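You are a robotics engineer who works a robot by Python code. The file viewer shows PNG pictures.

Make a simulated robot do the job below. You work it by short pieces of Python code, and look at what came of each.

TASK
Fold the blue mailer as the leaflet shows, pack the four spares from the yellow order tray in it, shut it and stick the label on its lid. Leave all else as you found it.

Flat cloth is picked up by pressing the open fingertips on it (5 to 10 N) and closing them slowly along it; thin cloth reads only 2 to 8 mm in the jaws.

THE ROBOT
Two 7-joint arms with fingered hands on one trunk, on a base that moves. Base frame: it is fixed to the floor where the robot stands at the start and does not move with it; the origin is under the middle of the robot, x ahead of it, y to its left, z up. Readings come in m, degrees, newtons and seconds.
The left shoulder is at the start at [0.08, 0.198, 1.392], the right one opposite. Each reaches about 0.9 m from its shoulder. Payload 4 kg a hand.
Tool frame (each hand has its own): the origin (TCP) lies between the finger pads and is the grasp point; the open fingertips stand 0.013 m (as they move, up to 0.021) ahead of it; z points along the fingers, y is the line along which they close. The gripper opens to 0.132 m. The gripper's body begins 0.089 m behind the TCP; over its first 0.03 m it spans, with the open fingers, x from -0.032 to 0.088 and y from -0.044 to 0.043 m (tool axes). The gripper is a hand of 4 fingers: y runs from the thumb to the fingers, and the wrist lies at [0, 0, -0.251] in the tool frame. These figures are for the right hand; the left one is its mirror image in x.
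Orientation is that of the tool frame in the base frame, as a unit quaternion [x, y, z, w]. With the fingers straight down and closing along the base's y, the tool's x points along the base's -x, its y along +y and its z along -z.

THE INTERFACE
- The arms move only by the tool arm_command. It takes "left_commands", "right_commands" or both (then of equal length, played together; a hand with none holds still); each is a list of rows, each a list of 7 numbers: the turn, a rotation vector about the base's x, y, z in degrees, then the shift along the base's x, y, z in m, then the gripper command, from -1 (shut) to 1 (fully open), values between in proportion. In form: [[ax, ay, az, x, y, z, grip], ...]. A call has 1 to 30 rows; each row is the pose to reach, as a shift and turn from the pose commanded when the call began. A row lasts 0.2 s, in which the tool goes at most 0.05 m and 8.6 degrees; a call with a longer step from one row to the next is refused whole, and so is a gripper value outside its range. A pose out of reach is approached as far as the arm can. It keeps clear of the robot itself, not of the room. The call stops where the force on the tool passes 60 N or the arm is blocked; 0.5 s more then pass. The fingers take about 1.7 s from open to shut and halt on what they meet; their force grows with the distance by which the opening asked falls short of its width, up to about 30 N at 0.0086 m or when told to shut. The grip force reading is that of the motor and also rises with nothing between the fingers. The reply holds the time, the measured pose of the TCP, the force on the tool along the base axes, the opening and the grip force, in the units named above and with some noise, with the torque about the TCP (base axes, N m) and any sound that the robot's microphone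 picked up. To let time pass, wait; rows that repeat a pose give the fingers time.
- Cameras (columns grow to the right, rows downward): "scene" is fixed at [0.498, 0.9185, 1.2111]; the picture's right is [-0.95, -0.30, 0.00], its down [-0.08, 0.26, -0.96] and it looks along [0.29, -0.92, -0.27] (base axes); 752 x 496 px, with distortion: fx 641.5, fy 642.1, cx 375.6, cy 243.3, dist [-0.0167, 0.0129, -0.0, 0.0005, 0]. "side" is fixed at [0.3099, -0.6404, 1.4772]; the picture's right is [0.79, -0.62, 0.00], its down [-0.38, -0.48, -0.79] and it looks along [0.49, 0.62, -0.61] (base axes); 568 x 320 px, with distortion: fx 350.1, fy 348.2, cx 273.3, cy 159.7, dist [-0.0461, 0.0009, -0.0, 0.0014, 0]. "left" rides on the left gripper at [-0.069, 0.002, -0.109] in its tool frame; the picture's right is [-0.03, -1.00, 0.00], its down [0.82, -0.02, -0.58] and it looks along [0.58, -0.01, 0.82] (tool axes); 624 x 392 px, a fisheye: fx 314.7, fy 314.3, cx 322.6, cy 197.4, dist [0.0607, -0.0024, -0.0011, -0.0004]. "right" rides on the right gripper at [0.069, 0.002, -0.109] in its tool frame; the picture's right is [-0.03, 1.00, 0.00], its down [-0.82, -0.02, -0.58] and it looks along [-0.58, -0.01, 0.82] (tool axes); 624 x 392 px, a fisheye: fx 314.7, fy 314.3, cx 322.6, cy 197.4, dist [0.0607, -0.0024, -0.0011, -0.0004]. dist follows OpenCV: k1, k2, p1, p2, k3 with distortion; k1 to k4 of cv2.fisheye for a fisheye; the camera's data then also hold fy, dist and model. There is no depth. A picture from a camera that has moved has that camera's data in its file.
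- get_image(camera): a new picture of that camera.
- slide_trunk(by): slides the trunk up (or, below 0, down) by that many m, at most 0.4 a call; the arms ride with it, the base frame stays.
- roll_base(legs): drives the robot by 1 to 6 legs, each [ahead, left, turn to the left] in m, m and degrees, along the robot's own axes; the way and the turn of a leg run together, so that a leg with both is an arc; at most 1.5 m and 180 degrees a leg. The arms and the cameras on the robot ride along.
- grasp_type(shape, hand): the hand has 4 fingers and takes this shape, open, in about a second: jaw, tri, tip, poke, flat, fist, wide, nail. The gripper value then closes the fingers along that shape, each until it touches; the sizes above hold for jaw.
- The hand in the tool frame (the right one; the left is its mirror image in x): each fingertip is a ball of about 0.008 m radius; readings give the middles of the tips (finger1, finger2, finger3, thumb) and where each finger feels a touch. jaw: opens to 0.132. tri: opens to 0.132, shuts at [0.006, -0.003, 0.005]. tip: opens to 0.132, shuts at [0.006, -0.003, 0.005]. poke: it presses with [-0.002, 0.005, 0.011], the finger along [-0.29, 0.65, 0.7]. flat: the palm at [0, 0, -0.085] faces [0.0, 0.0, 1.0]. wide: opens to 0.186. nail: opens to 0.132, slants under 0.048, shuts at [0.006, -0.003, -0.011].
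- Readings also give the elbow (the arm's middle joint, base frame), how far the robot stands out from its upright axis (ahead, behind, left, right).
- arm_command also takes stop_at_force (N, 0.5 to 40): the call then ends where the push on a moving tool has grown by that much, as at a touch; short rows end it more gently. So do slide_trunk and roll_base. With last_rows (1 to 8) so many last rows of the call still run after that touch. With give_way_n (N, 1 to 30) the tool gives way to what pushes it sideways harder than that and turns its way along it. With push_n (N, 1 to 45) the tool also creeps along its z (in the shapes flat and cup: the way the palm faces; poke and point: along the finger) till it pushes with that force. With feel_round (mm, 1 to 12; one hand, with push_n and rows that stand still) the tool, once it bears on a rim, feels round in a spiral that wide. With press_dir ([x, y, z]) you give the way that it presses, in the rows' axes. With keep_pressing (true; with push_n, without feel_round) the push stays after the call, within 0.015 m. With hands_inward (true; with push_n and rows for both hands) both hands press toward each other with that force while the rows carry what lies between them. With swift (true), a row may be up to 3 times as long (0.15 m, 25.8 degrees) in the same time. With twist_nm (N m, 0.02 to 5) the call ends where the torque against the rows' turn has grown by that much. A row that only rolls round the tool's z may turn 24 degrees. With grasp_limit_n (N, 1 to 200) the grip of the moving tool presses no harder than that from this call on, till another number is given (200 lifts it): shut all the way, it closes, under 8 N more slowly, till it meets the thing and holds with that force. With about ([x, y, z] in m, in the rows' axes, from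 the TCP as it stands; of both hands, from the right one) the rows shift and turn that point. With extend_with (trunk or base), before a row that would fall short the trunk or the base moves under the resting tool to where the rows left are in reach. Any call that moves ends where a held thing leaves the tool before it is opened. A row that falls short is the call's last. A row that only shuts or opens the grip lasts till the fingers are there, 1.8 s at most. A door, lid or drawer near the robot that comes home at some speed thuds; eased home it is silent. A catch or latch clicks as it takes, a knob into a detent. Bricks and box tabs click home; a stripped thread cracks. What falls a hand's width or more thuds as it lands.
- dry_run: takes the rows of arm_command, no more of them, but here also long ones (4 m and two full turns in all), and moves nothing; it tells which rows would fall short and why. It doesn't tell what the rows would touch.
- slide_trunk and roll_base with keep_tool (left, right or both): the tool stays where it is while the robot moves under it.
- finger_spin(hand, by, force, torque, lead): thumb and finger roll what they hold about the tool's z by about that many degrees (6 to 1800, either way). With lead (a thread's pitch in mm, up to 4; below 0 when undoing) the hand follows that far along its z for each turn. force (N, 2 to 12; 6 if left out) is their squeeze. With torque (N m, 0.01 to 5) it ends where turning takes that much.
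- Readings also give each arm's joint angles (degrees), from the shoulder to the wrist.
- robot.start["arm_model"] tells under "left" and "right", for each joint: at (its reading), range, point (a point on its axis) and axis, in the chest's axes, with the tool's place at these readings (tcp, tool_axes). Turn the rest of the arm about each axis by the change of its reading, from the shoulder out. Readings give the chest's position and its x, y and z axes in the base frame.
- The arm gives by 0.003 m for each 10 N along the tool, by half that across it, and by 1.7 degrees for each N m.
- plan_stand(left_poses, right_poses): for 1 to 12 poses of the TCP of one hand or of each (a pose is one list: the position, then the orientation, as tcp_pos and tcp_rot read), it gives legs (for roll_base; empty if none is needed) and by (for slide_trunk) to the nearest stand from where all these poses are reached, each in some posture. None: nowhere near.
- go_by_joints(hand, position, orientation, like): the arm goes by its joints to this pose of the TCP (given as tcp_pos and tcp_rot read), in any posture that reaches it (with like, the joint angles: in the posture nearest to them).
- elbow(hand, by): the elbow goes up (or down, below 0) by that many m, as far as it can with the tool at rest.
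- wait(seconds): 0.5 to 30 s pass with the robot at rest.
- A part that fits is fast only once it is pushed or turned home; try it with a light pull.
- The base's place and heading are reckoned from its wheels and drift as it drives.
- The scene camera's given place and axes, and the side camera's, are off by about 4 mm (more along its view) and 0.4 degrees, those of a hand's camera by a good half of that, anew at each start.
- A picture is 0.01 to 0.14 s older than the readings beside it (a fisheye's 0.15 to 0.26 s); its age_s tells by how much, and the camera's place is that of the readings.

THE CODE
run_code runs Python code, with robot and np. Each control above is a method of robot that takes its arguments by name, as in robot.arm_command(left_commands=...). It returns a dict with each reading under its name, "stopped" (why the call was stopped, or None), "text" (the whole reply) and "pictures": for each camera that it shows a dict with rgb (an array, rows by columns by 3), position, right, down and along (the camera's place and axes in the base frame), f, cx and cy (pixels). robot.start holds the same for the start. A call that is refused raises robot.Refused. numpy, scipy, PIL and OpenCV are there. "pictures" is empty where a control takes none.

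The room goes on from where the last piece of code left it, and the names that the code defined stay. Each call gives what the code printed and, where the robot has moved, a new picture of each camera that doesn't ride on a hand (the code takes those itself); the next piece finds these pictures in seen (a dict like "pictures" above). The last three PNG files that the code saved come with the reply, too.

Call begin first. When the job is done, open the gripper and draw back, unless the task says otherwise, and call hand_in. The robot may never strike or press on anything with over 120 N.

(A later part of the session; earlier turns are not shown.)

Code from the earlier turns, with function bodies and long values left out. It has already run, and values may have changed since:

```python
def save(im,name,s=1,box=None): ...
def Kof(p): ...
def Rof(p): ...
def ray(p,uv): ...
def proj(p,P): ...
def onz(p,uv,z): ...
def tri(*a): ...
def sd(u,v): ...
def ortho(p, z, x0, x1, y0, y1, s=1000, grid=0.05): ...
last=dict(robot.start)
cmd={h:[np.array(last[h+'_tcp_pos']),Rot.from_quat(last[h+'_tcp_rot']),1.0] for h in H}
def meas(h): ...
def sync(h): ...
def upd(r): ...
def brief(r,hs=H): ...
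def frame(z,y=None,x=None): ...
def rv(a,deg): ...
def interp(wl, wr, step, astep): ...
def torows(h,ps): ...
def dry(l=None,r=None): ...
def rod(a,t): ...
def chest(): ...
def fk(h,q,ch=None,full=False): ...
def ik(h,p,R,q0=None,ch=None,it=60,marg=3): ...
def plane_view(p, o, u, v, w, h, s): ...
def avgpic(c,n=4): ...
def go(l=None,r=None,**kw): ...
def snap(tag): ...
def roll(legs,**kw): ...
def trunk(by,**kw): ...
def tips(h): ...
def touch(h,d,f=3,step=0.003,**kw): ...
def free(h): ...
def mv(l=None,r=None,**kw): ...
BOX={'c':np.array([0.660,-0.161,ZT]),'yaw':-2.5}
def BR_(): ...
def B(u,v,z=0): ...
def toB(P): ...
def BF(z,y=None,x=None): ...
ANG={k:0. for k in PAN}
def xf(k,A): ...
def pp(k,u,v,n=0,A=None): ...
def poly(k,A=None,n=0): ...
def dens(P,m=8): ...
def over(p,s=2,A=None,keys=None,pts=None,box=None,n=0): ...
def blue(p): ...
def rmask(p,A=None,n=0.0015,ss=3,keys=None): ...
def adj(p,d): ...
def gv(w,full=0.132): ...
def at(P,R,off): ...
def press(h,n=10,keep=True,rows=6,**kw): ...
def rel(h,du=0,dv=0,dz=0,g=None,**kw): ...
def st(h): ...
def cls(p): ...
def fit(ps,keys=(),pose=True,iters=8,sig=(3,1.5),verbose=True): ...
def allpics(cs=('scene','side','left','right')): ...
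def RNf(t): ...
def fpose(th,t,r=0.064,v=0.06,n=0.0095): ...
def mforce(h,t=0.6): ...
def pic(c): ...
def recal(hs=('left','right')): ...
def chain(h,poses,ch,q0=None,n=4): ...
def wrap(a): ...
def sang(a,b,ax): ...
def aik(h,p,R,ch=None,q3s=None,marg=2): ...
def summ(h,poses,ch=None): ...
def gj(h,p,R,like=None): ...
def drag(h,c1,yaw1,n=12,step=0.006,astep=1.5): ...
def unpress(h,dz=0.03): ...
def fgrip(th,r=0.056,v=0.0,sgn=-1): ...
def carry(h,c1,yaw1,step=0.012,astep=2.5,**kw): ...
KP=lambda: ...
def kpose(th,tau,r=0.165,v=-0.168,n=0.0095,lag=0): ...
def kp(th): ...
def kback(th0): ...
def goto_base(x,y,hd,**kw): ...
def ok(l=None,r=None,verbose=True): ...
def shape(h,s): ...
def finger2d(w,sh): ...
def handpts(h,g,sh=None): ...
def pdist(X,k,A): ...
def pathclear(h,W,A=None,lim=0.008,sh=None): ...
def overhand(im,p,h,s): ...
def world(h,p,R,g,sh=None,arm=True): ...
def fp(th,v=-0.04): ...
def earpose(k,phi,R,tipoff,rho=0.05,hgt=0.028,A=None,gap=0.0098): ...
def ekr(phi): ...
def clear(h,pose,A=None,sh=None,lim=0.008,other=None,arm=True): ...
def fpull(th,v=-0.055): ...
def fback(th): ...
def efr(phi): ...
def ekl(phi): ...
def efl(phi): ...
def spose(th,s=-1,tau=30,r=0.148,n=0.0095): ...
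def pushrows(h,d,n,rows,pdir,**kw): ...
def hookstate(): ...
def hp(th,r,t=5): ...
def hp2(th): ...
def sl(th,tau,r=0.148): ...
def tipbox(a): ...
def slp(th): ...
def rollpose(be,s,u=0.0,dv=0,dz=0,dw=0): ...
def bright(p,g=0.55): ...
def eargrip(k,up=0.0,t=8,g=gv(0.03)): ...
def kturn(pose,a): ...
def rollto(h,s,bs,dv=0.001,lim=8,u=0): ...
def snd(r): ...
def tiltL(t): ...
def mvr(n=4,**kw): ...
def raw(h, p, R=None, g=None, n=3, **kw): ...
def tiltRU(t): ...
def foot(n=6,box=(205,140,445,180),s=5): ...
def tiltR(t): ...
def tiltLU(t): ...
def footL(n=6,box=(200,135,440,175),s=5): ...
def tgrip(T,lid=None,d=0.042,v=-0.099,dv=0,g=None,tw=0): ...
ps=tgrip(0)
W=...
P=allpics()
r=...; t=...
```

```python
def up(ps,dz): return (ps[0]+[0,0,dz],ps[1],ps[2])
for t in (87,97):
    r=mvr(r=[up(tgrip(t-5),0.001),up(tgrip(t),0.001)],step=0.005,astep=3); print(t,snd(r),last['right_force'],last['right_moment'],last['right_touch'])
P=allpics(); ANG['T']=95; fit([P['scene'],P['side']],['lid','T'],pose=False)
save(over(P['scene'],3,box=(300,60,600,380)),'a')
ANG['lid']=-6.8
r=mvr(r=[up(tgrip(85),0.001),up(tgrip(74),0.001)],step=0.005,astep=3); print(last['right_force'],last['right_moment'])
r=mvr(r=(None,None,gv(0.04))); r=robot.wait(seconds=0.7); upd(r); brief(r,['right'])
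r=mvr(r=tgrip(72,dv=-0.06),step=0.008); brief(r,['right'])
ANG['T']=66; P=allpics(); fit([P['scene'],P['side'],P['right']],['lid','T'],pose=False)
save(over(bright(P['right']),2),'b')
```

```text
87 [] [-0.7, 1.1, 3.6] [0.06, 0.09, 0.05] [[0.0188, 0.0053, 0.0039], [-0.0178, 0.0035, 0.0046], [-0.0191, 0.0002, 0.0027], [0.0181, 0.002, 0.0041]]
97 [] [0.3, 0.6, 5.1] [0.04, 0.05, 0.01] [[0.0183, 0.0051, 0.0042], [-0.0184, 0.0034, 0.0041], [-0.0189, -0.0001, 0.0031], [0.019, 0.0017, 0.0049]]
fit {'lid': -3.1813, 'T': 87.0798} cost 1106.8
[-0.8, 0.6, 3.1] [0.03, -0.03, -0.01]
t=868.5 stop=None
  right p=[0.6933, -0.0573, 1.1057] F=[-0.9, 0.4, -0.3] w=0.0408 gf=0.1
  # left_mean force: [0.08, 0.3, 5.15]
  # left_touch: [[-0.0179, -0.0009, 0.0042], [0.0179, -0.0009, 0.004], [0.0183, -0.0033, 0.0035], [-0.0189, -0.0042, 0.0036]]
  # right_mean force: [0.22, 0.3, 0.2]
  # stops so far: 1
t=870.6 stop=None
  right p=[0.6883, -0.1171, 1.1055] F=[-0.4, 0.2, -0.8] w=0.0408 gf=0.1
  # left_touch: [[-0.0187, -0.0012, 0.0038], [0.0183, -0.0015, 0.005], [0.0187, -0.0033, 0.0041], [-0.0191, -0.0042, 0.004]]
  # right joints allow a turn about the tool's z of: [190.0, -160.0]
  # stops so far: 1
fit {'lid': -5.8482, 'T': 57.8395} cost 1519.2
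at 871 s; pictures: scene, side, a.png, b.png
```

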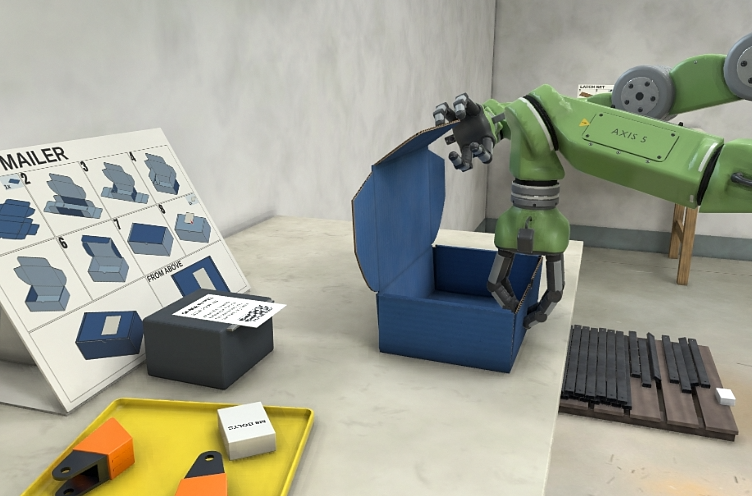

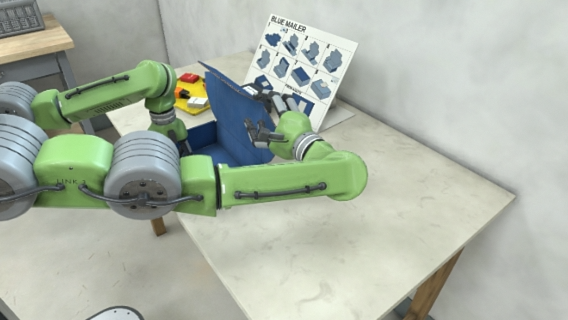

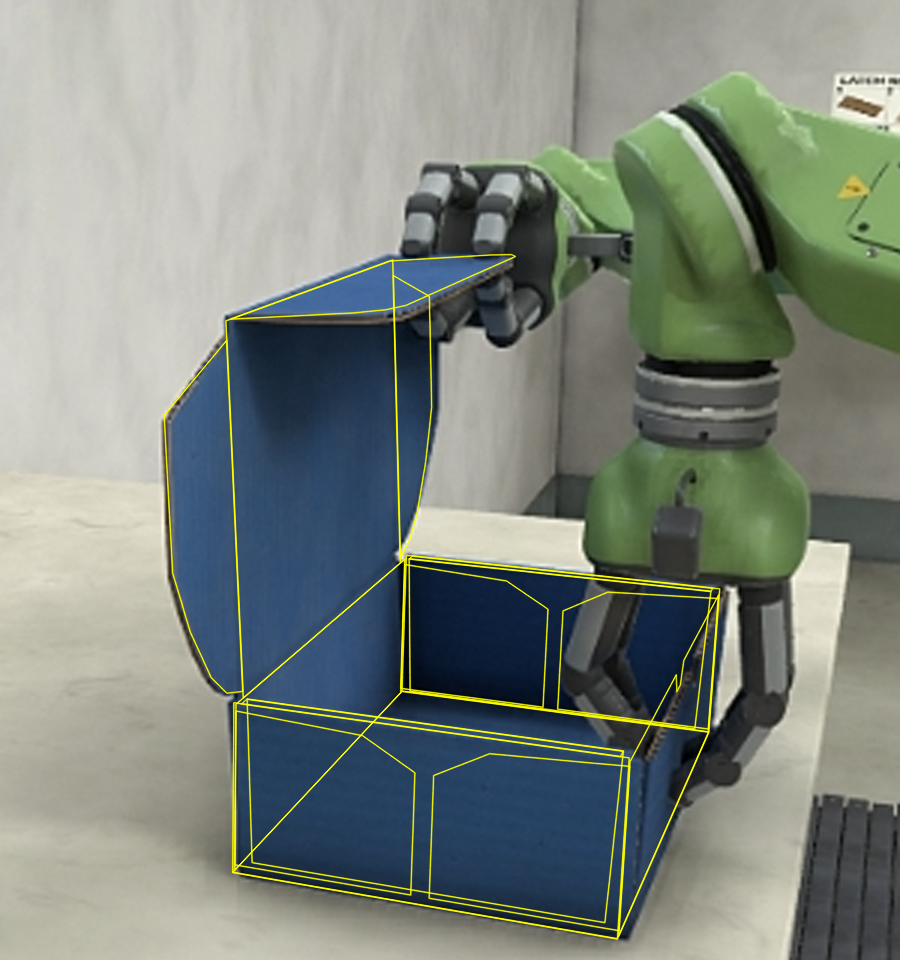

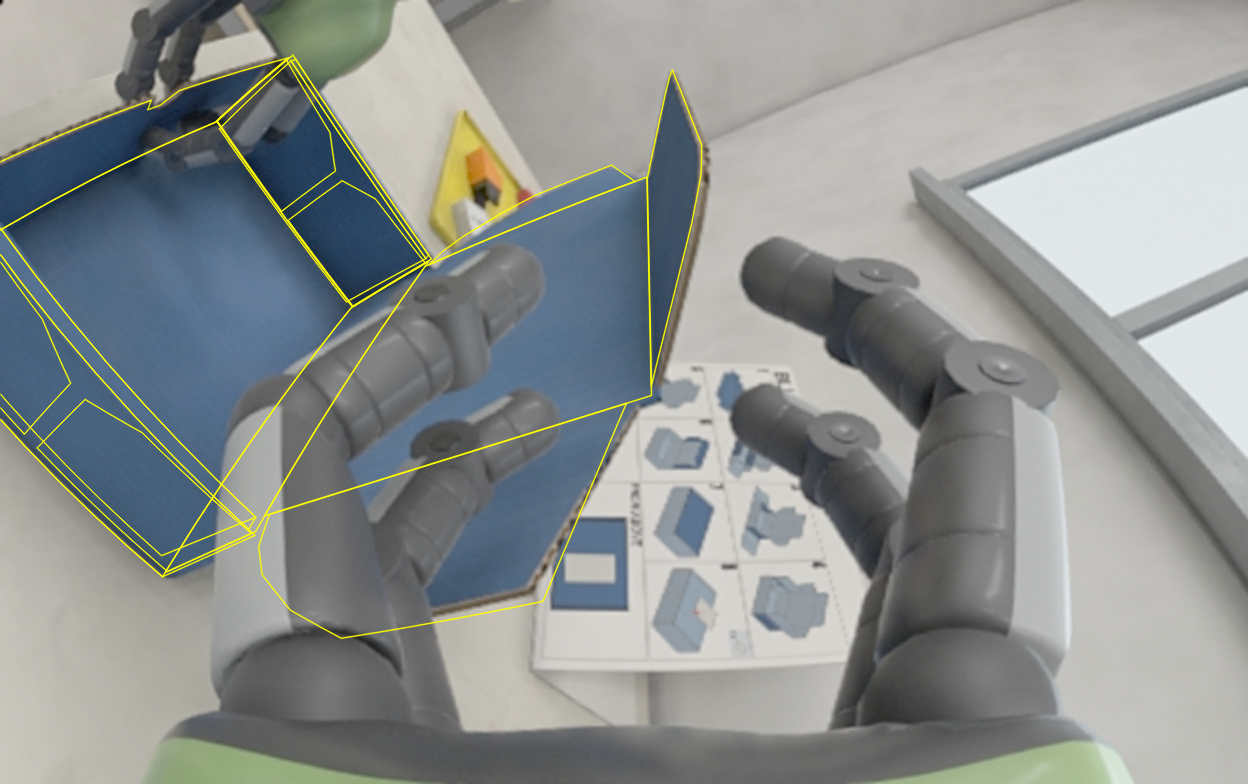

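```python
def lidax(lid=None):
    A={**ANG} if lid is None else {**ANG,'lid':lid}
    o=pp('lid',0.16,0,0,A); es=pp('lid',1.16,0,0,A)-o; en=pp('lid',0.16,0,1,A)-o
    return o,es,en,BR_().apply([0,1,0])
def fpush(phi,sg,l=0.052,s=0.078,gap=0.0095,out=0,pair=1,lid=None,g=-1):
    o,es,en,V=lidax(lid); a=np.radians(phi)
    e=sg*V*np.cos(a)+en*np.sin(a); no=-en*np.cos(a)+sg*V*np.sin(a)
    c=o+es*s+sg*V*0.117+e*l+no*gap+sg*V*out
    R=frame(-sg*V,x=en*(-sg))   # camera toward the robot
    return (c-pair*0.018*en+sg*V*0.004,R,g)
print(BR_().inv().apply(lidax()[2]))
ps=fpush(0,-1); print(toB(ps[0]),ps[1].as_matrix().round(2))
W0=[(B(0.06,-0.24,0.24),ps[1],-1),fpush(0,-1,gap=0.022,out=0.06),fpush(0,-1,gap=0.018)]
W1=[fpush(f,-1,l=np.interp(f,[0,80],[0.052,0.058])) for f in (0,15,30,45,60,75,88)]
print(ok(None,W0+W1)); pathclear('right',W0)
for f,w in zip((0,15,30,45,60,75,88),W1): print(f,clear('right',w,A={'fR':f},lim=0.004))
```

```text
[-0.9948  0.      0.1019]
[ 0.1188 -0.173   0.1528] [[-0.99  0.1   0.07]
 [ 0.07 -0.01  1.  ]
 [ 0.1   0.99  0.  ]]
DRY (of 17): right hand would fall short: row 4, 5, 6, 7, 8, 9, 10, 11, 12, 13, 14 (row 4: the arm is stretched; short by 0.009 m and 0.0 degrees; another posture of the arm reaches the last pose; with extend_with the robot looks for a place from which the rows are in reach)
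right fingertips at the last pose, as now bent (base frame): [[0.664, -0.084, 1.039], [0.699, -0.086, 1.035], [0.694, -0.086, 0.979], [0.657, -0.083, 0.983]]
False
right path of 19 {'dist+1/fR': (8, 18), 'dist-1/fR': (8, 18)}
0 {'tip+1/fR': 0, 'dist+1/fR': -1, 'mid+1/fR': 1, 'tip-1/fR': 0, 'dist-1/fR': -1}
15 {'tip+1/fR': 0, 'dist+1/fR': 1, 'tip-1/fR': 0, 'dist-1/fR': 1}
30 {'tip+1/fR': 0, 'dist+1/fR': 2, 'tip-1/fR': 0, 'dist-1/fR': 2}
45 {'tip+1/fR': -1, 'dist+1/fR': 3, 'tip-1/fR': -1, 'dist-1/fR': 3}
60 {'tip+1/fR': -1, 'tip-1/fR': -1}
75 {'tip+1/fR': -1, 'tip-1/fR': -1}
88 {'tip+1/fR': -1, 'tip-1/fR': -1}
at 871 s; pictures: scene, side
```

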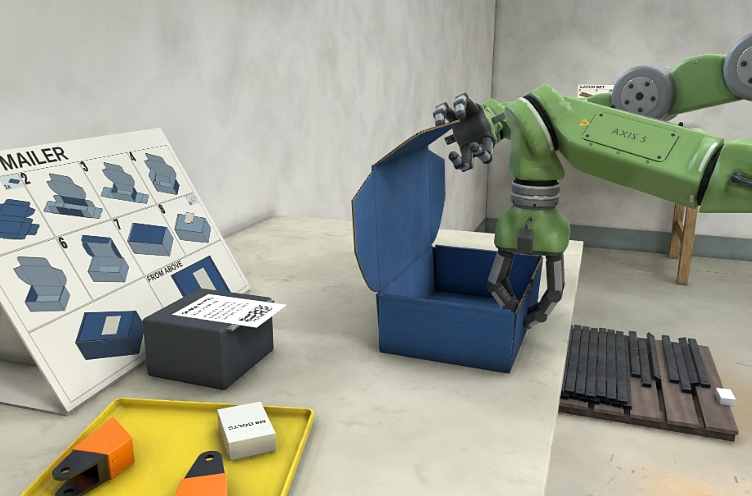

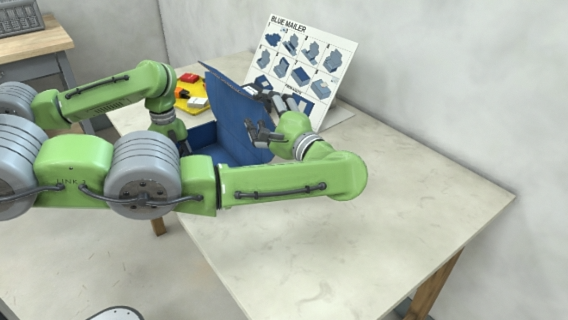

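```python
def fpush(phi,sg,l=0.052,s=0.08,gap=0.0095,out=0,pair=1,lid=None,g=-1,pitch=30):
    o,es,en,V=lidax(lid); a=np.radians(phi); b=np.radians(pitch)
    e=sg*V*np.cos(a)+en*np.sin(a); no=-en*np.cos(a)+sg*V*np.sin(a)
    c=o+es*s+sg*V*0.117+e*l+no*gap+sg*V*out
    z=-sg*V*np.cos(b)-es*np.sin(b)
    R=frame(z,x=en*(-sg))
    return (c-pair*0.018*en-z*0.004,R,g)
ps=fpush(0,-1)
W0=[(B(0.06,-0.24,0.24),ps[1],-1),fpush(0,-1,gap=0.024,out=0.05,s=0.10),fpush(0,-1,gap=0.018)]
W1=[fpush(f,-1,l=np.interp(f,[0,80],[0.052,0.058])) for f in (0,15,30,45,60,75,88)]
print(ok(None,W0+W1)); pathclear('right',W0)
for f,w in zip((0,15,30,45,60,75,88),W1): print(f,clear('right',w,A={'fR':f},lim=0.004))
```

```text
DRY (of 19): right hand would fall short: row 10, 11 (row 10: the arm is stretched; short by 0.02 m and 0.0 degrees; another posture of the arm reaches the last pose; with extend_with the robot looks for a place from which the rows are in reach)
right fingertips at the last pose, as now bent (base frame): [[0.665, -0.07, 1.036], [0.7, -0.072, 1.033], [0.693, -0.1, 0.984], [0.656, -0.097, 0.988]]
False
right path of 17 {'dist+1/fR': (7, 16), 'mid+1/fR': (7, 16), 'dist-1/fR': (8, 16)}
0 {'tip+1/fR': 0, 'dist+1/fR': -1, 'mid+1/fR': -1, 'tip-1/fR': 0, 'dist-1/fR': -1}
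15 {'tip+1/fR': -1, 'dist+1/fR': -2, 'mid+1/fR': 0, 'tip-1/fR': 1, 'dist-1/fR': 2}
30 {'tip+1/fR': -2, 'dist+1/fR': -2, 'mid+1/fR': 2, 'tip-1/fR': 2}
45 {'tip+1/fR': -3, 'dist+1/fR': -3, 'mid+1/fR': 3, 'tip-1/fR': 2}
60 {'tip+1/fR': -4, 'dist+1/fR': -3, 'mid+1/fR': 3, 'tip-1/fR': 3}
75 {'tip+1/fR': -5, 'dist+1/fR': -3, 'mid+1/fR': 4, 'tip-1/fR': 3}
88 {'tip+1/fR': -5, 'dist+1/fR': -3, 'tip-1/fR': 3}
at 871 s; pictures: scene, side
```

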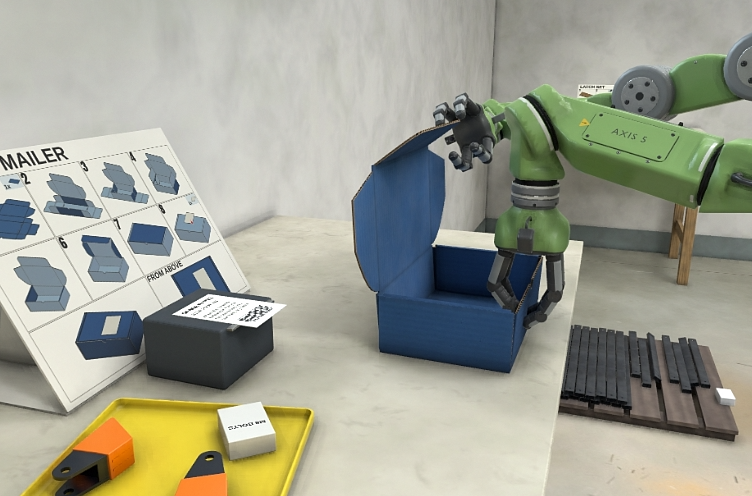

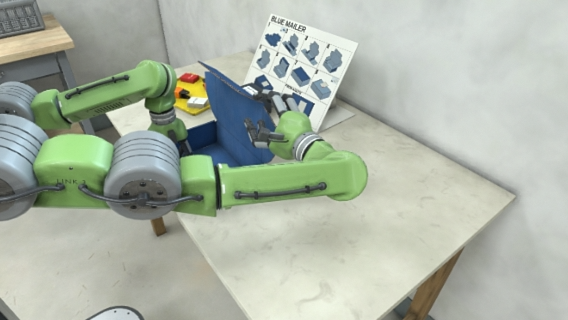

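```python
c0=copy=[x for x in cmd['left']]
r=upd(robot.roll_base(legs=[[0.04,0,0]],keep_tool='both')); brief(r)
r=upd(robot.slide_trunk(by=-0.05,keep_tool='both')); brief(r); print(r['robot x, y, heading'],r['chest position'])
sync('right'); sync('left'); cmd['left'][2]=-1
print(ok(None,W0+W1), toB(meas('left')[0]))
```

```text
t=871.9 stop=None
  left p=[0.5523, 0.0867, 0.8922] F=[-3.1, 0.6, 6.6] w=0.0037 gf=25.1
  right p=[0.6903, -0.1183, 1.1062] F=[-0.6, -0.9, -0.2] w=0.0408 gf=0.1
  # left_touch: [[-0.0183, -0.0008, 0.0038], [0.0181, -0.0008, 0.0045], [0.0188, -0.0034, 0.0046], [-0.0187, -0.0041, 0.0036]]
  # stops so far: 1
t=873.7 stop=None
  left p=[0.5513, 0.0871, 0.8933] F=[-0.2, -0.6, 0.8] w=0.0034 gf=25.3
  right p=[0.6899, -0.118, 1.1062] F=[-0.6, -0.1, -0.4] w=0.0408 gf=0.0
  # left_touch: [[-0.0178, -0.0011, 0.0045], [0.0184, -0.0014, 0.0044], [0.0187, -0.0034, 0.0039], [-0.0191, -0.0042, 0.0046]]
  # stops so far: 1
[0.1472, 0.0532, -0.5] [0.1463, 0.05, 1.3341]
DRY (of 19): right hand would fall short: row 6 (row 6: joint 4, 6 at its end (1 is at the shoulder); short by 0.008 m and 3.0 degrees; another posture of the arm reaches the last pose; with extend_with the robot looks for a place from which the rows are in reach)
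right fingertips at the last pose, as now bent (base frame): [[0.664, -0.07, 1.037], [0.699, -0.073, 1.034], [0.693, -0.1, 0.985], [0.656, -0.098, 0.989]]
False [-0.0864  0.0358  0.0433]
at 874 s; pictures: scene, side
```

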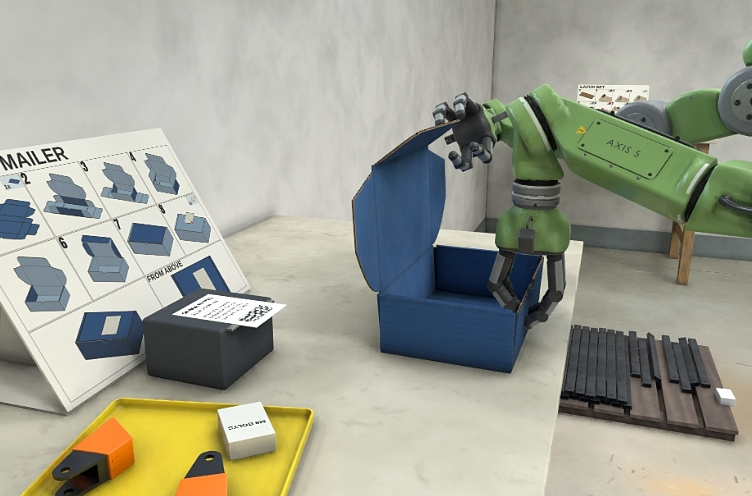

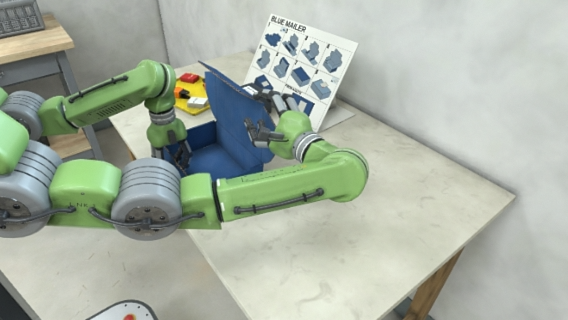

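```python
r=raw('left',cmd['left'][0]+[0,0,-0.004],n=2); print(last['left_force'])
print(last['right_joint angles'])
for pit in (30,20,10):
    W0=[fpush(0,-1,gap=0.0,out=0.06,s=0.15,pitch=pit*0.5),fpush(0,-1,gap=0.024,out=0.04,s=0.10,pitch=pit),fpush(0,-1,gap=0.018,pitch=pit)]
    W1=[fpush(f,-1,l=np.interp(f,[0,80],[0.052,0.058]),pitch=pit) for f in (0,15,30,45,60,75,88)]
    if ok(None,W0+W1): print('ok',pit); pathclear('right',W0); break
```

```text
[-0.3, 1.6, 7.7]
[25.9, 9.8, 49.9, 35.7, 151.0, -146.3, -0.3]
ok 30
right path of 15 {'tip-1/fR': (-2, 2), 'dist-1/fR': (-1, 1), 'dist+1/fR': (7, 14), 'mid+1/fR': (7, 14)}
at 874 s; pictures: scene, side
```

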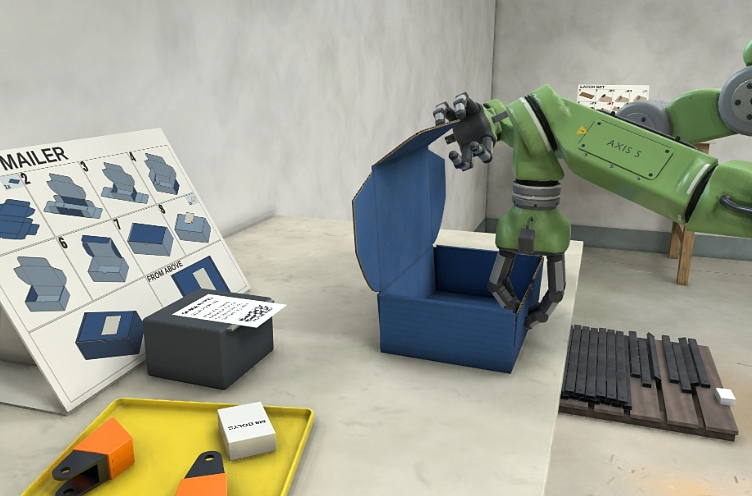

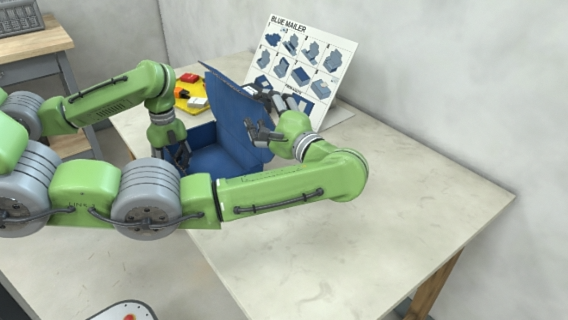

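```python
Wa=[(cmd['right'][0]+BR_().apply([0,-0.045,0.01]),None,-1)]
pathclear('right',Wa+W0)
go(r=Wa+W0,step=0.012,astep=5)
save(over(bright(pic('right')),2,keys=['fR','lid']),'a')
for f,w in zip((0,15,30,45,60,75,88),W1):
    r=mvr(r=w,step=0.006); print(f,snd(r),last['right_force'],[l for l in r['text'].split('\n') if l.startswith('right_touch')])
ANG['fR']=90; P=allpics(); fit([P['scene'],P['side']],['lid','fR'],pose=False)
save(over(P['scene'],3,box=(300,60,600,380)),'b'); save(over(bright(P['right']),2,keys=['fR','lid']),'c')
```

```text
right path of 17 {'dist+1/fR': (7, 16), 'mid+1/fR': (7, 16), 'dist-1/fR': (8, 16)}
t=879.0 stop=None
  right p=[0.7498, -0.1346, 1.0076] F=[-0.4, -0.2, -0.1] w=0.0000 gf=30.0
  # left_touch: [[-0.0185, -0.0012, 0.0047], [0.0178, -0.0009, 0.0045], [0.0181, -0.0041, 0.0037], [-0.0189, -0.004, 0.0039]]
  # right joints allow a turn about the tool's z of: [220.0, -140.0]
  # stops so far: 1
0 [] [0.3, 0.0, -0.9] []
15 [] [1.3, -0.6, 0.1] []
30 [] [1.3, -0.7, -0.4] []
45 [] [1.9, -1.4, -0.6] []
60 [] [1.8, -2.2, 0.5] []
75 [] [3.7, -5.5, 0.5] []
88 [] [2.3, -5.0, 0.5] []
fit {'lid': 22.5093, 'fR': 61.9346} cost 1559.5
at 886 s; pictures: scene, side, a.png, b.png, c.png
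```

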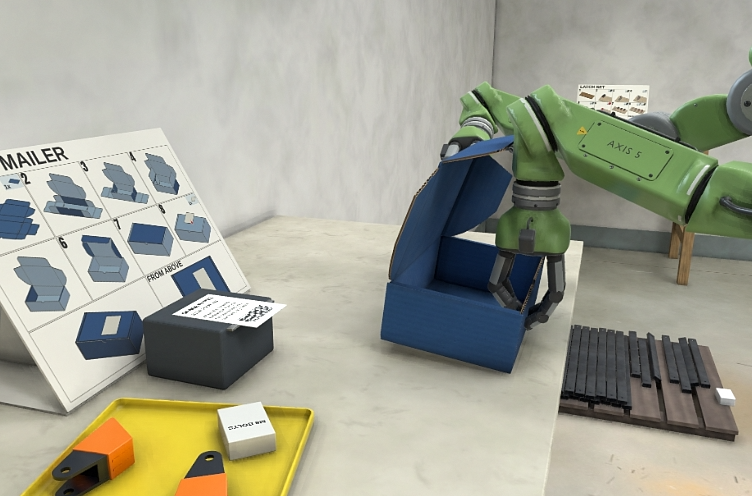

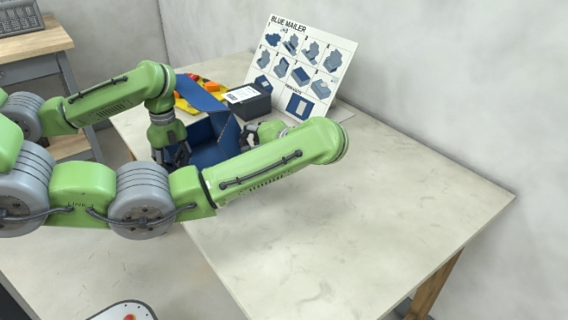

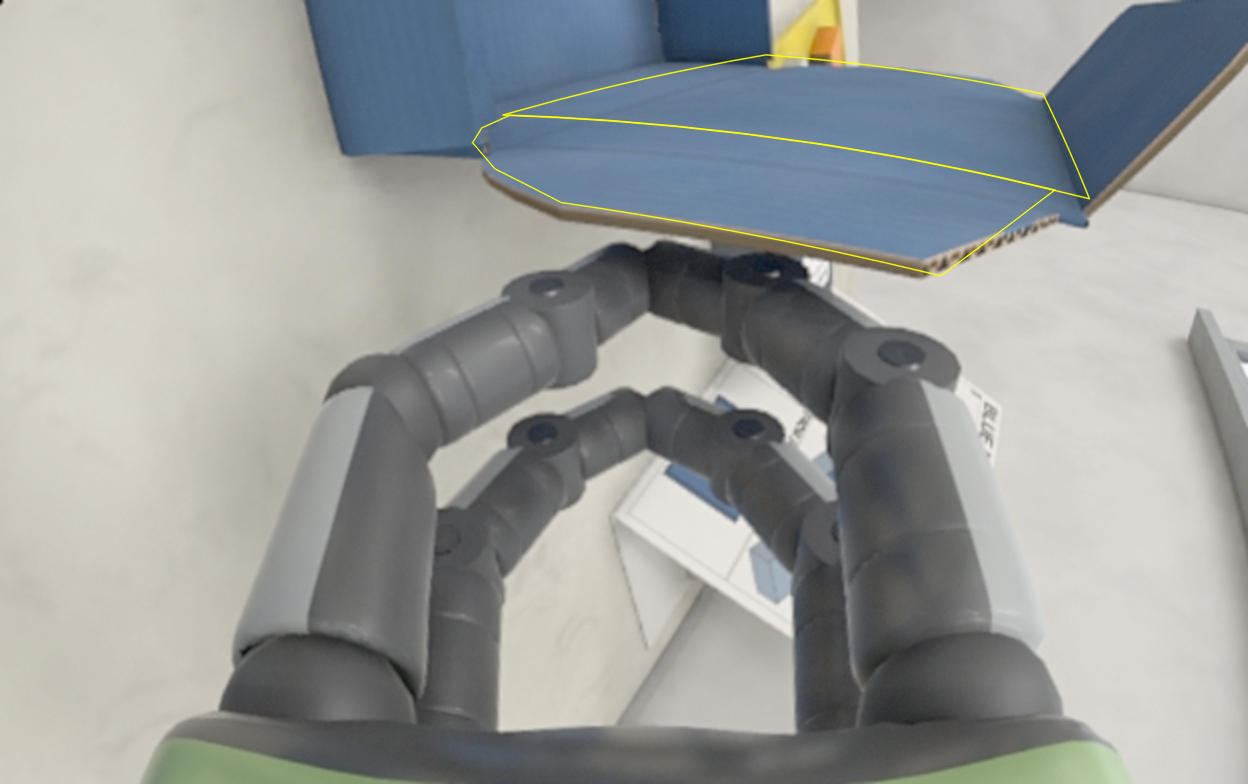

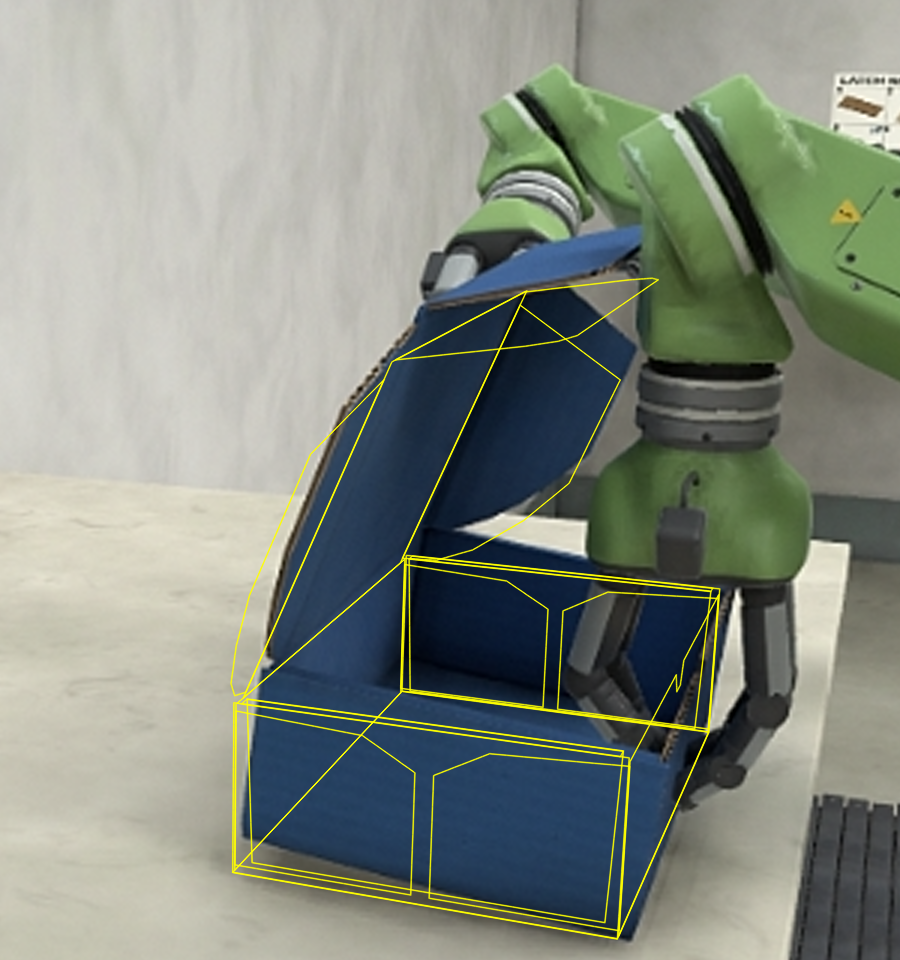

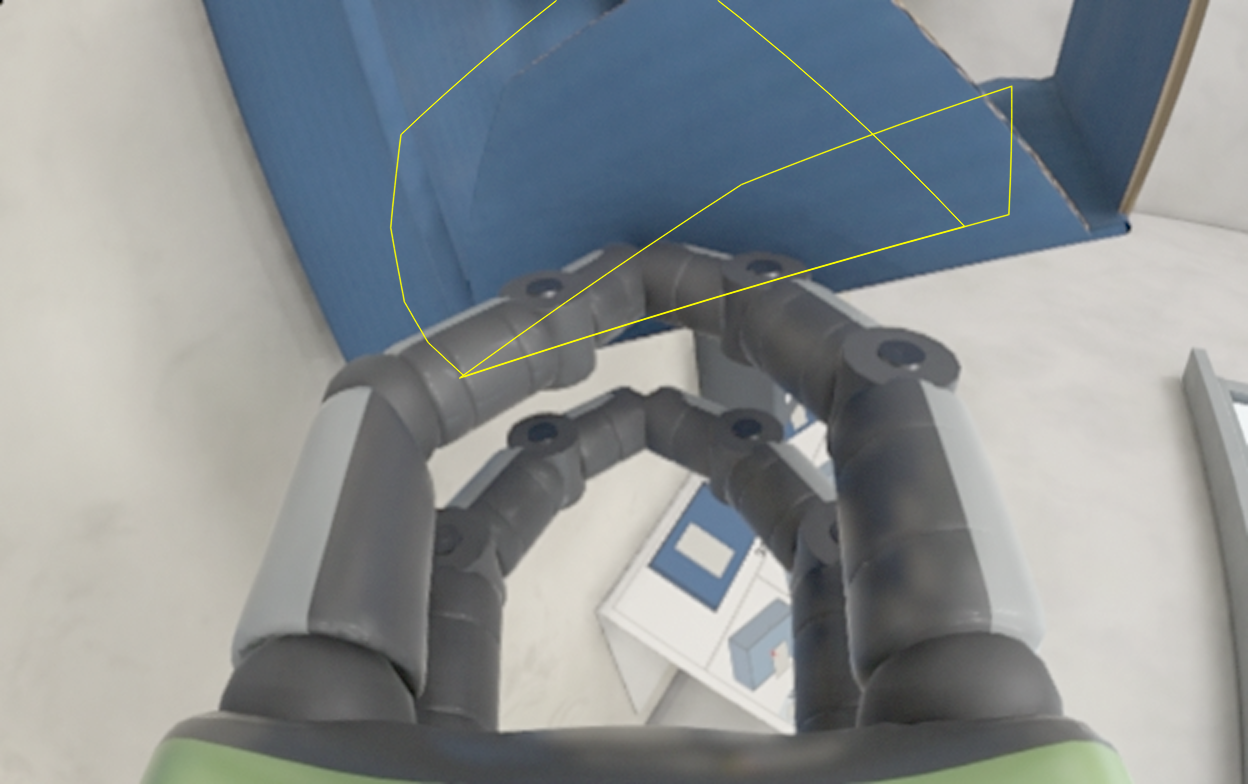

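```python
r=mvr(r=(cmd['right'][0]+BR_().apply([0.025,-0.004,0]),),step=0.004); print(snd(r),last['right_force'],last['left_force'])
save(pic('scene'),'a',3,box=(300,60,600,380))
r=mvr(r=(cmd['right'][0]+BR_().apply([0.0,-0.065,0.01]),),step=0.005); print(snd(r),last['right_force'],last['left_force'])
r=robot.wait(seconds=1); upd(r)
ANG.update(lid=0,fR=45); P=allpics(); fit([P['scene'],P['side'],P['right']],['lid','fR','T'])
save(over(P['scene'],3,box=(300,60,600,380)),'b'); save(over(bright(P['right']),2),'c')
```

```text
[] [0.3, -1.8, 0.4] [1.1, 4.0, 7.9]
[] [-0.1, -1.1, -0.7] [1.7, 1.4, 8.3]
fit {'x': 0.6319, 'y': 0.0415, 'yaw': -2.0705, 'lid': 6.8827, 'fR': 46.2812, 'T': 48.7911} cost 1360.1
at 892 s; pictures: scene, side, a.png, b.png, c.png
```

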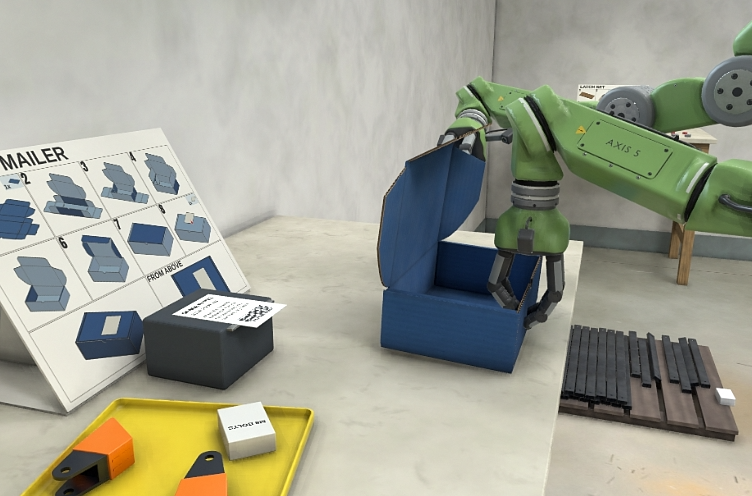

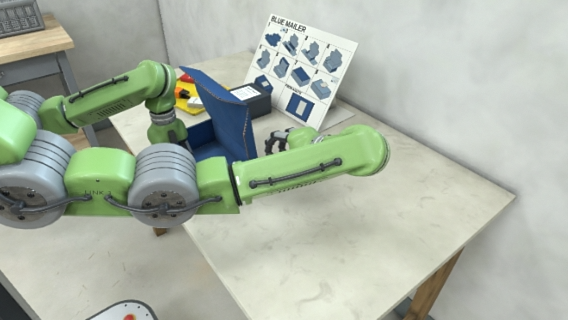

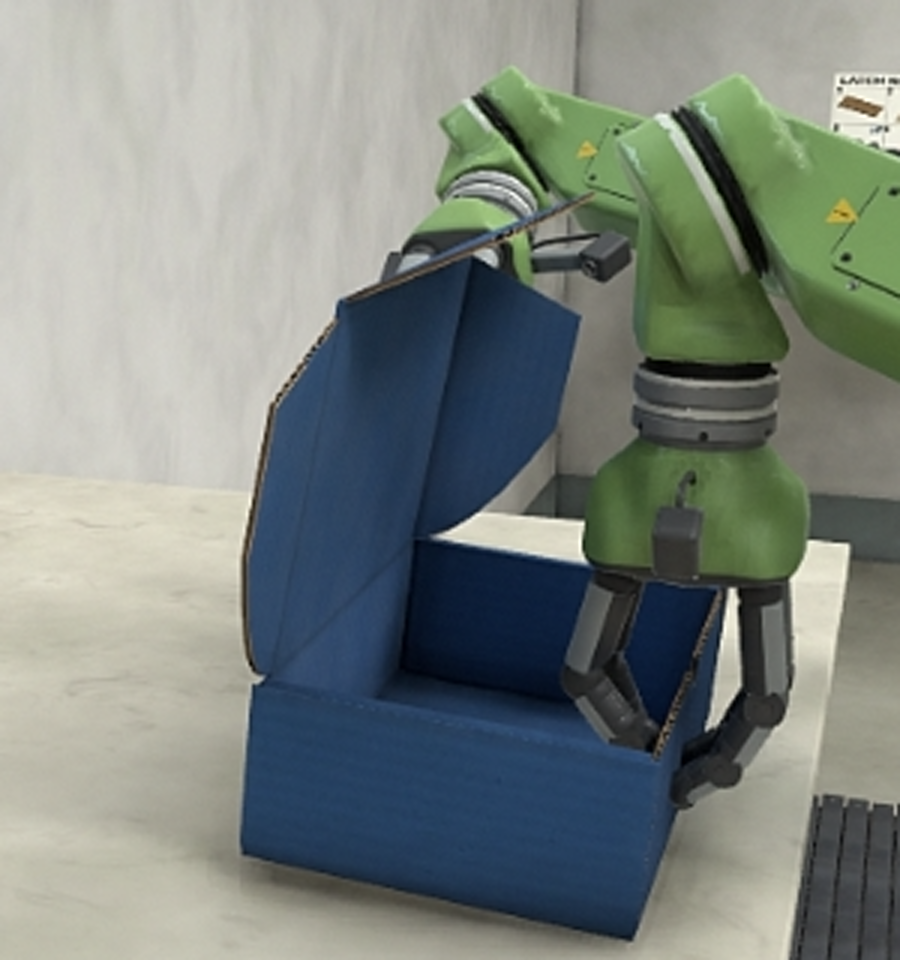

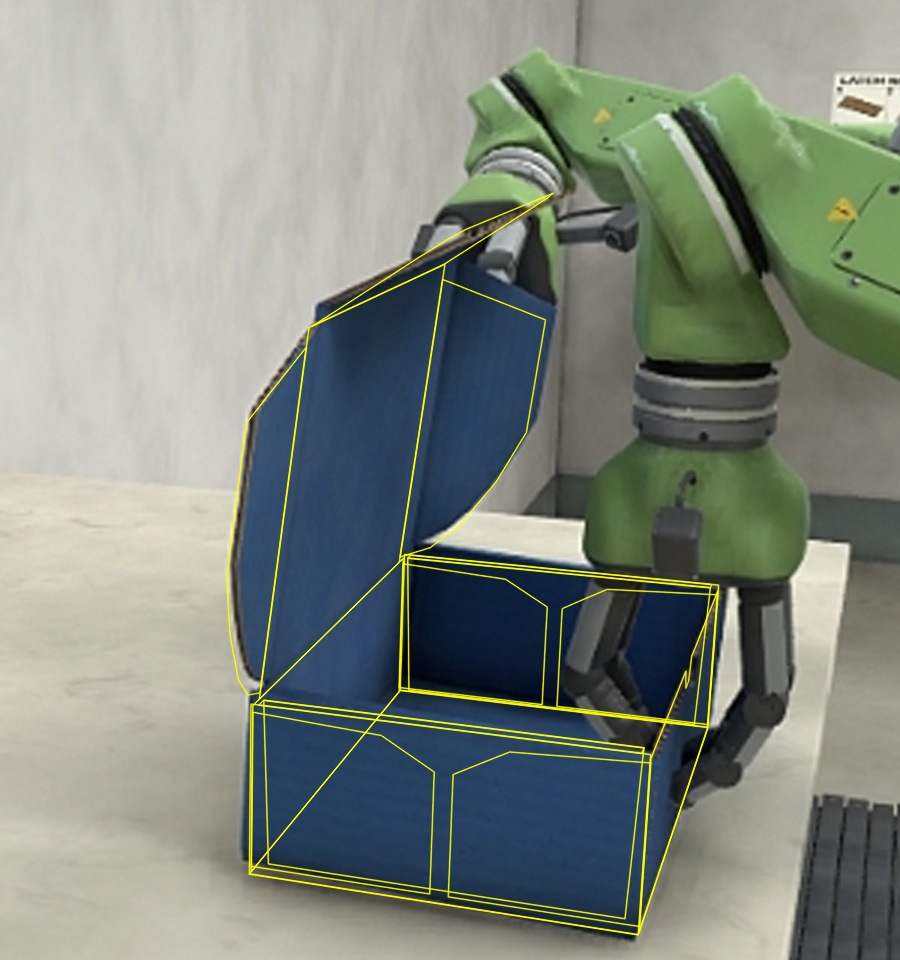

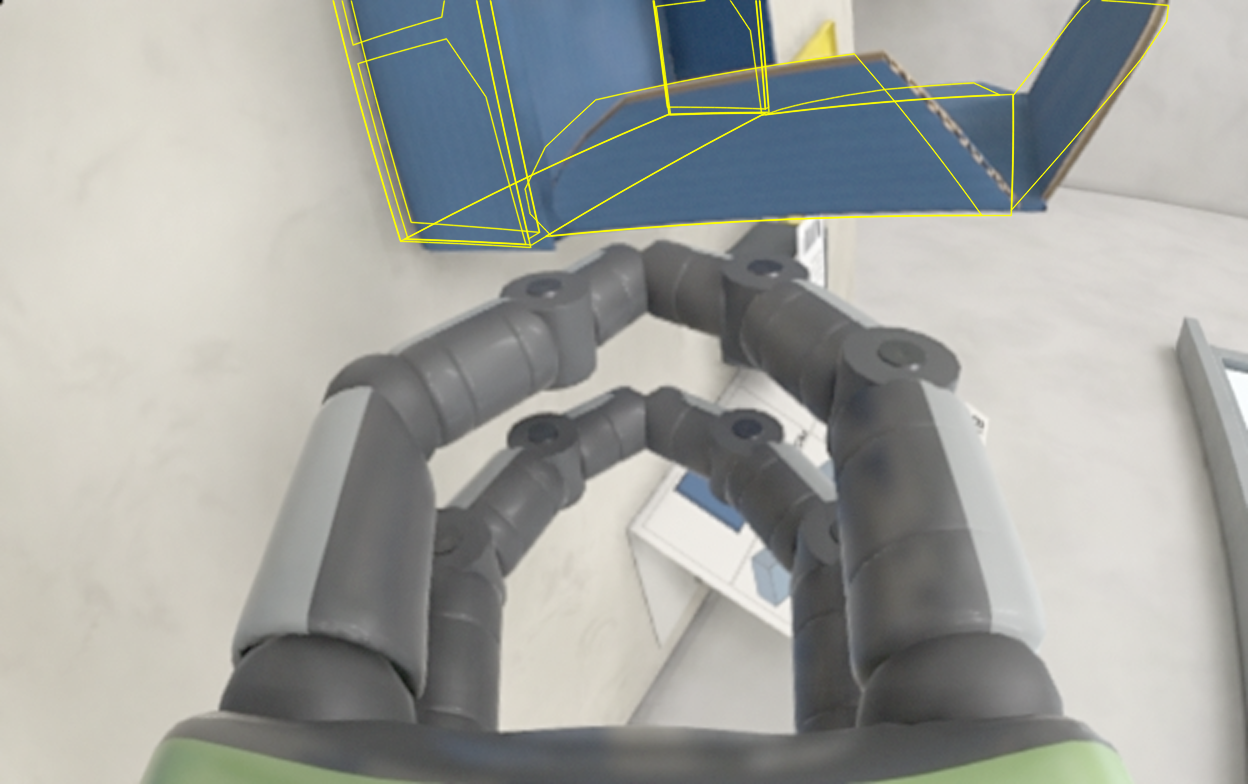

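```python
r=raw('left',cmd['left'][0]+[0,0,0.004],g=gv(0.04),n=6,grasp_limit_n=200); sync('left'); r=robot.wait(seconds=0.7); upd(r); print(snd(r))
r=mvr(l=(cmd['left'][0]+[-0.0,0,0.075],),step=0.012); sync('left')
ANG.update(lid=2); P=allpics(); fit([P['scene'],P['side'],P['right'],P['left']],['lid','fR','T','fL'])
def fpinch(phi,sg,l=0.042,s=0.103,pitch=48,back=0,lid=None,g=None):
    o,es,en,V=lidax(lid); a=np.radians(phi); b=np.radians(pitch)
    e=sg*V*np.cos(a)+en*np.sin(a)
    c=o+es*s+sg*V*0.117+e*l
    z=-e*np.cos(b)-es*np.sin(b); cam=-es*np.cos(b)+e*np.sin(b)
    return (c-z*(0.004+back),frame(z,x=cam*(-sg)),g)
for h,sg in (('left',1),('right',-1)):
    for f in (0,45,95): print(h,f,summ(h,[fpinch(f,sg)]),clear(h,fpinch(f,sg,g=-1),A={'fL':f,'fR':f},lim=0.008,other=fpinch(f,-sg,g=-1)))
save(over(P['scene'],3,box=(300,60,600,380)),'b')
```

```text
[]
fit {'x': 0.6335, 'y': 0.0451, 'yaw': -2.153, 'lid': 3.0182, 'fR': 47.6009, 'T': 55.3029, 'fL': 0.4953} cost 1344.5
left 0 4/11 {'tip+1/fL': -1, 'dist+1/fL': 5, 'tip-1/fL': -2, 'dist-1/fL': 5}
left 45 0/30 {'tip+1/fL': -2, 'dist+1/fL': 5, 'tip-1/fL': -1, 'dist-1/fL': 5}
left 95 29/29 {'tip+1/fL': -2, 'dist+1/fL': 5, 'tip-1/fL': -1, 'dist-1/fL': 5}
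right 0 3/12 {'tip+1/fR': -2, 'dist+1/fR': 5, 'tip-1/fR': -1, 'dist-1/fR': 5}
right 45 0/30 {'tip+1/fR': -2, 'dist+1/fR': 5, 'tip-1/fR': -1, 'dist-1/fR': 5}
right 95 28/28 {'tip+1/fR': -1, 'dist+1/fR': 5, 'tip-1/fR': -2, 'dist-1/fR': 5}
at 898 s; pictures: scene, side, b.png
```

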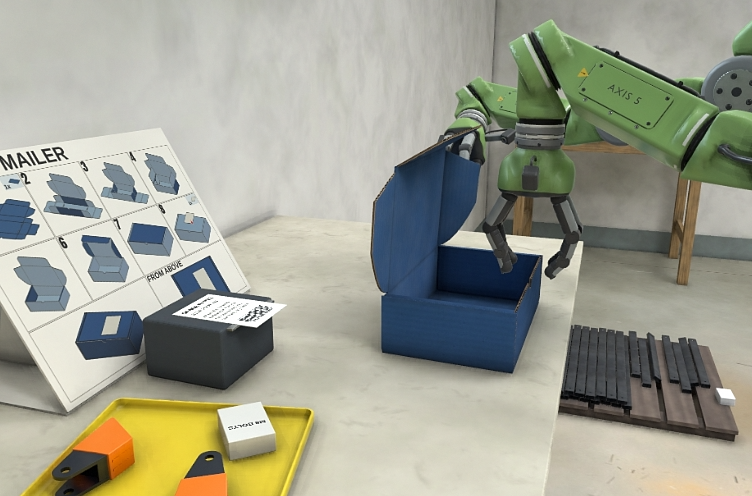

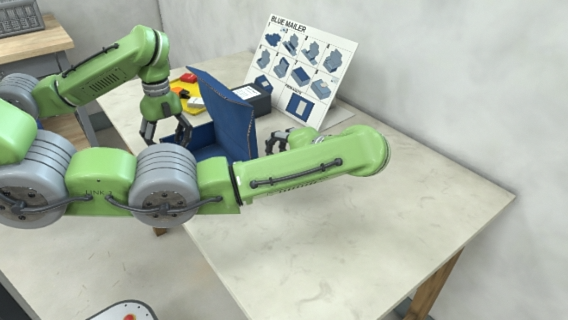

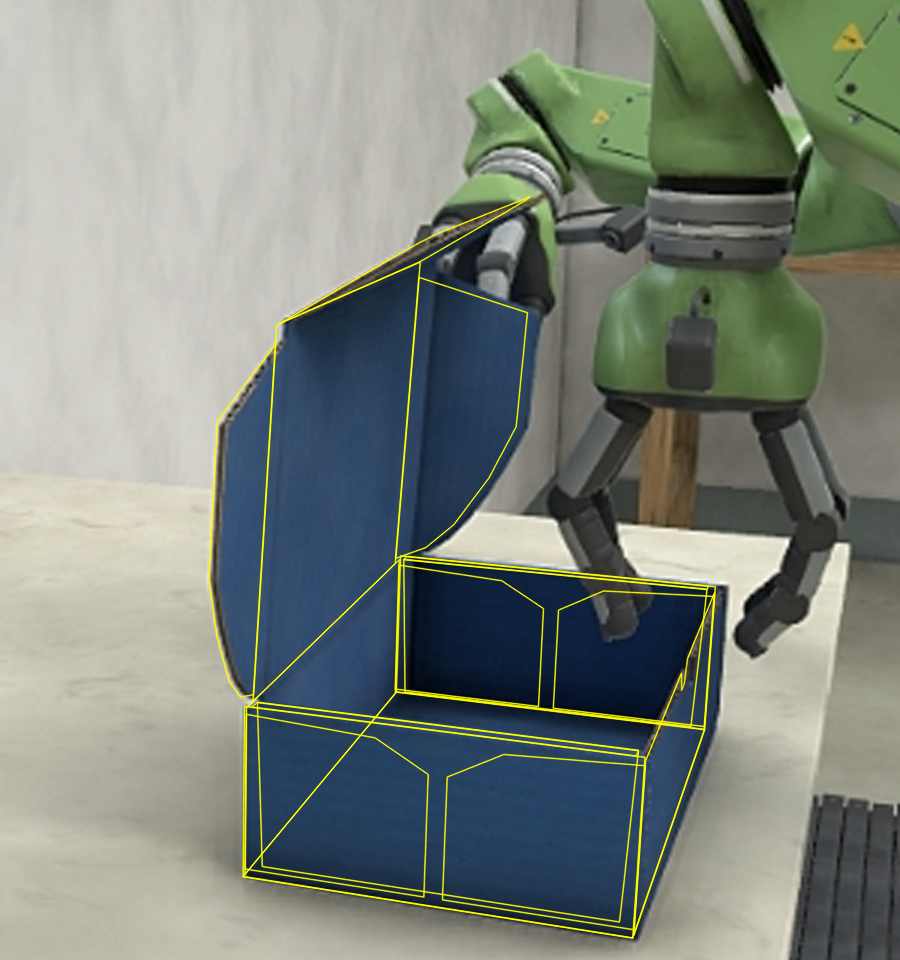

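```python
WL=[(B(-0.08,0.16,0.17),tiltLU(10),gv(0.035)),(B(0.0,0.23,0.22),tiltLU(30),None),fpinch(0,1,back=0.065)]
WR=[(B(0.04,-0.25,0.21),BF((0.2,0.7,-0.7),y=(-0.5,0.5,0.36)),gv(0.035)),fpinch(47,-1,back=0.065)]
print(BR_().inv().apply(cmd['right'][1].as_matrix().T).round(2), BR_().inv().apply(WR[-1][1].as_matrix().T).round(2))
okl=ok(WL+[fpinch(f,1) for f in (0,20,45,70,95)],None); okr=ok(None,WR+[fpinch(f,-1) for f in (47,70,95)])
print(okl,okr); pathclear('left',WL+[fpinch(0,1)],lim=0.012); pathclear('right',WR+[fpinch(47,-1)],lim=0.012)
```

```text
[[-0.99  0.03  0.1 ]
 [ 0.1   0.5   0.86]
 [-0.02  0.87 -0.5 ]] [[-0.51 -0.51 -0.7 ]
 [-0.68  0.73 -0.04]
 [ 0.53  0.46 -0.72]]
DRY (of 30): left hand would fall short: row 5, 6, 7, 8, 9, 10 (row 5: joint 3, 6 at its end (1 is at the shoulder); short by 0.025 m and 2.0 degrees; another posture of the arm reaches the last pose; with extend_with the robot looks for a place from which the rows are in reach)
left fingertips at the last pose, as now bent (base frame): [[0.664, 0.129, 1.015], [0.689, 0.13, 1.042], [0.686, 0.186, 1.041], [0.661, 0.185, 1.015]]
False True
left path of 28 {}
right path of 20 {}
at 898 s; pictures: scene, side
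```

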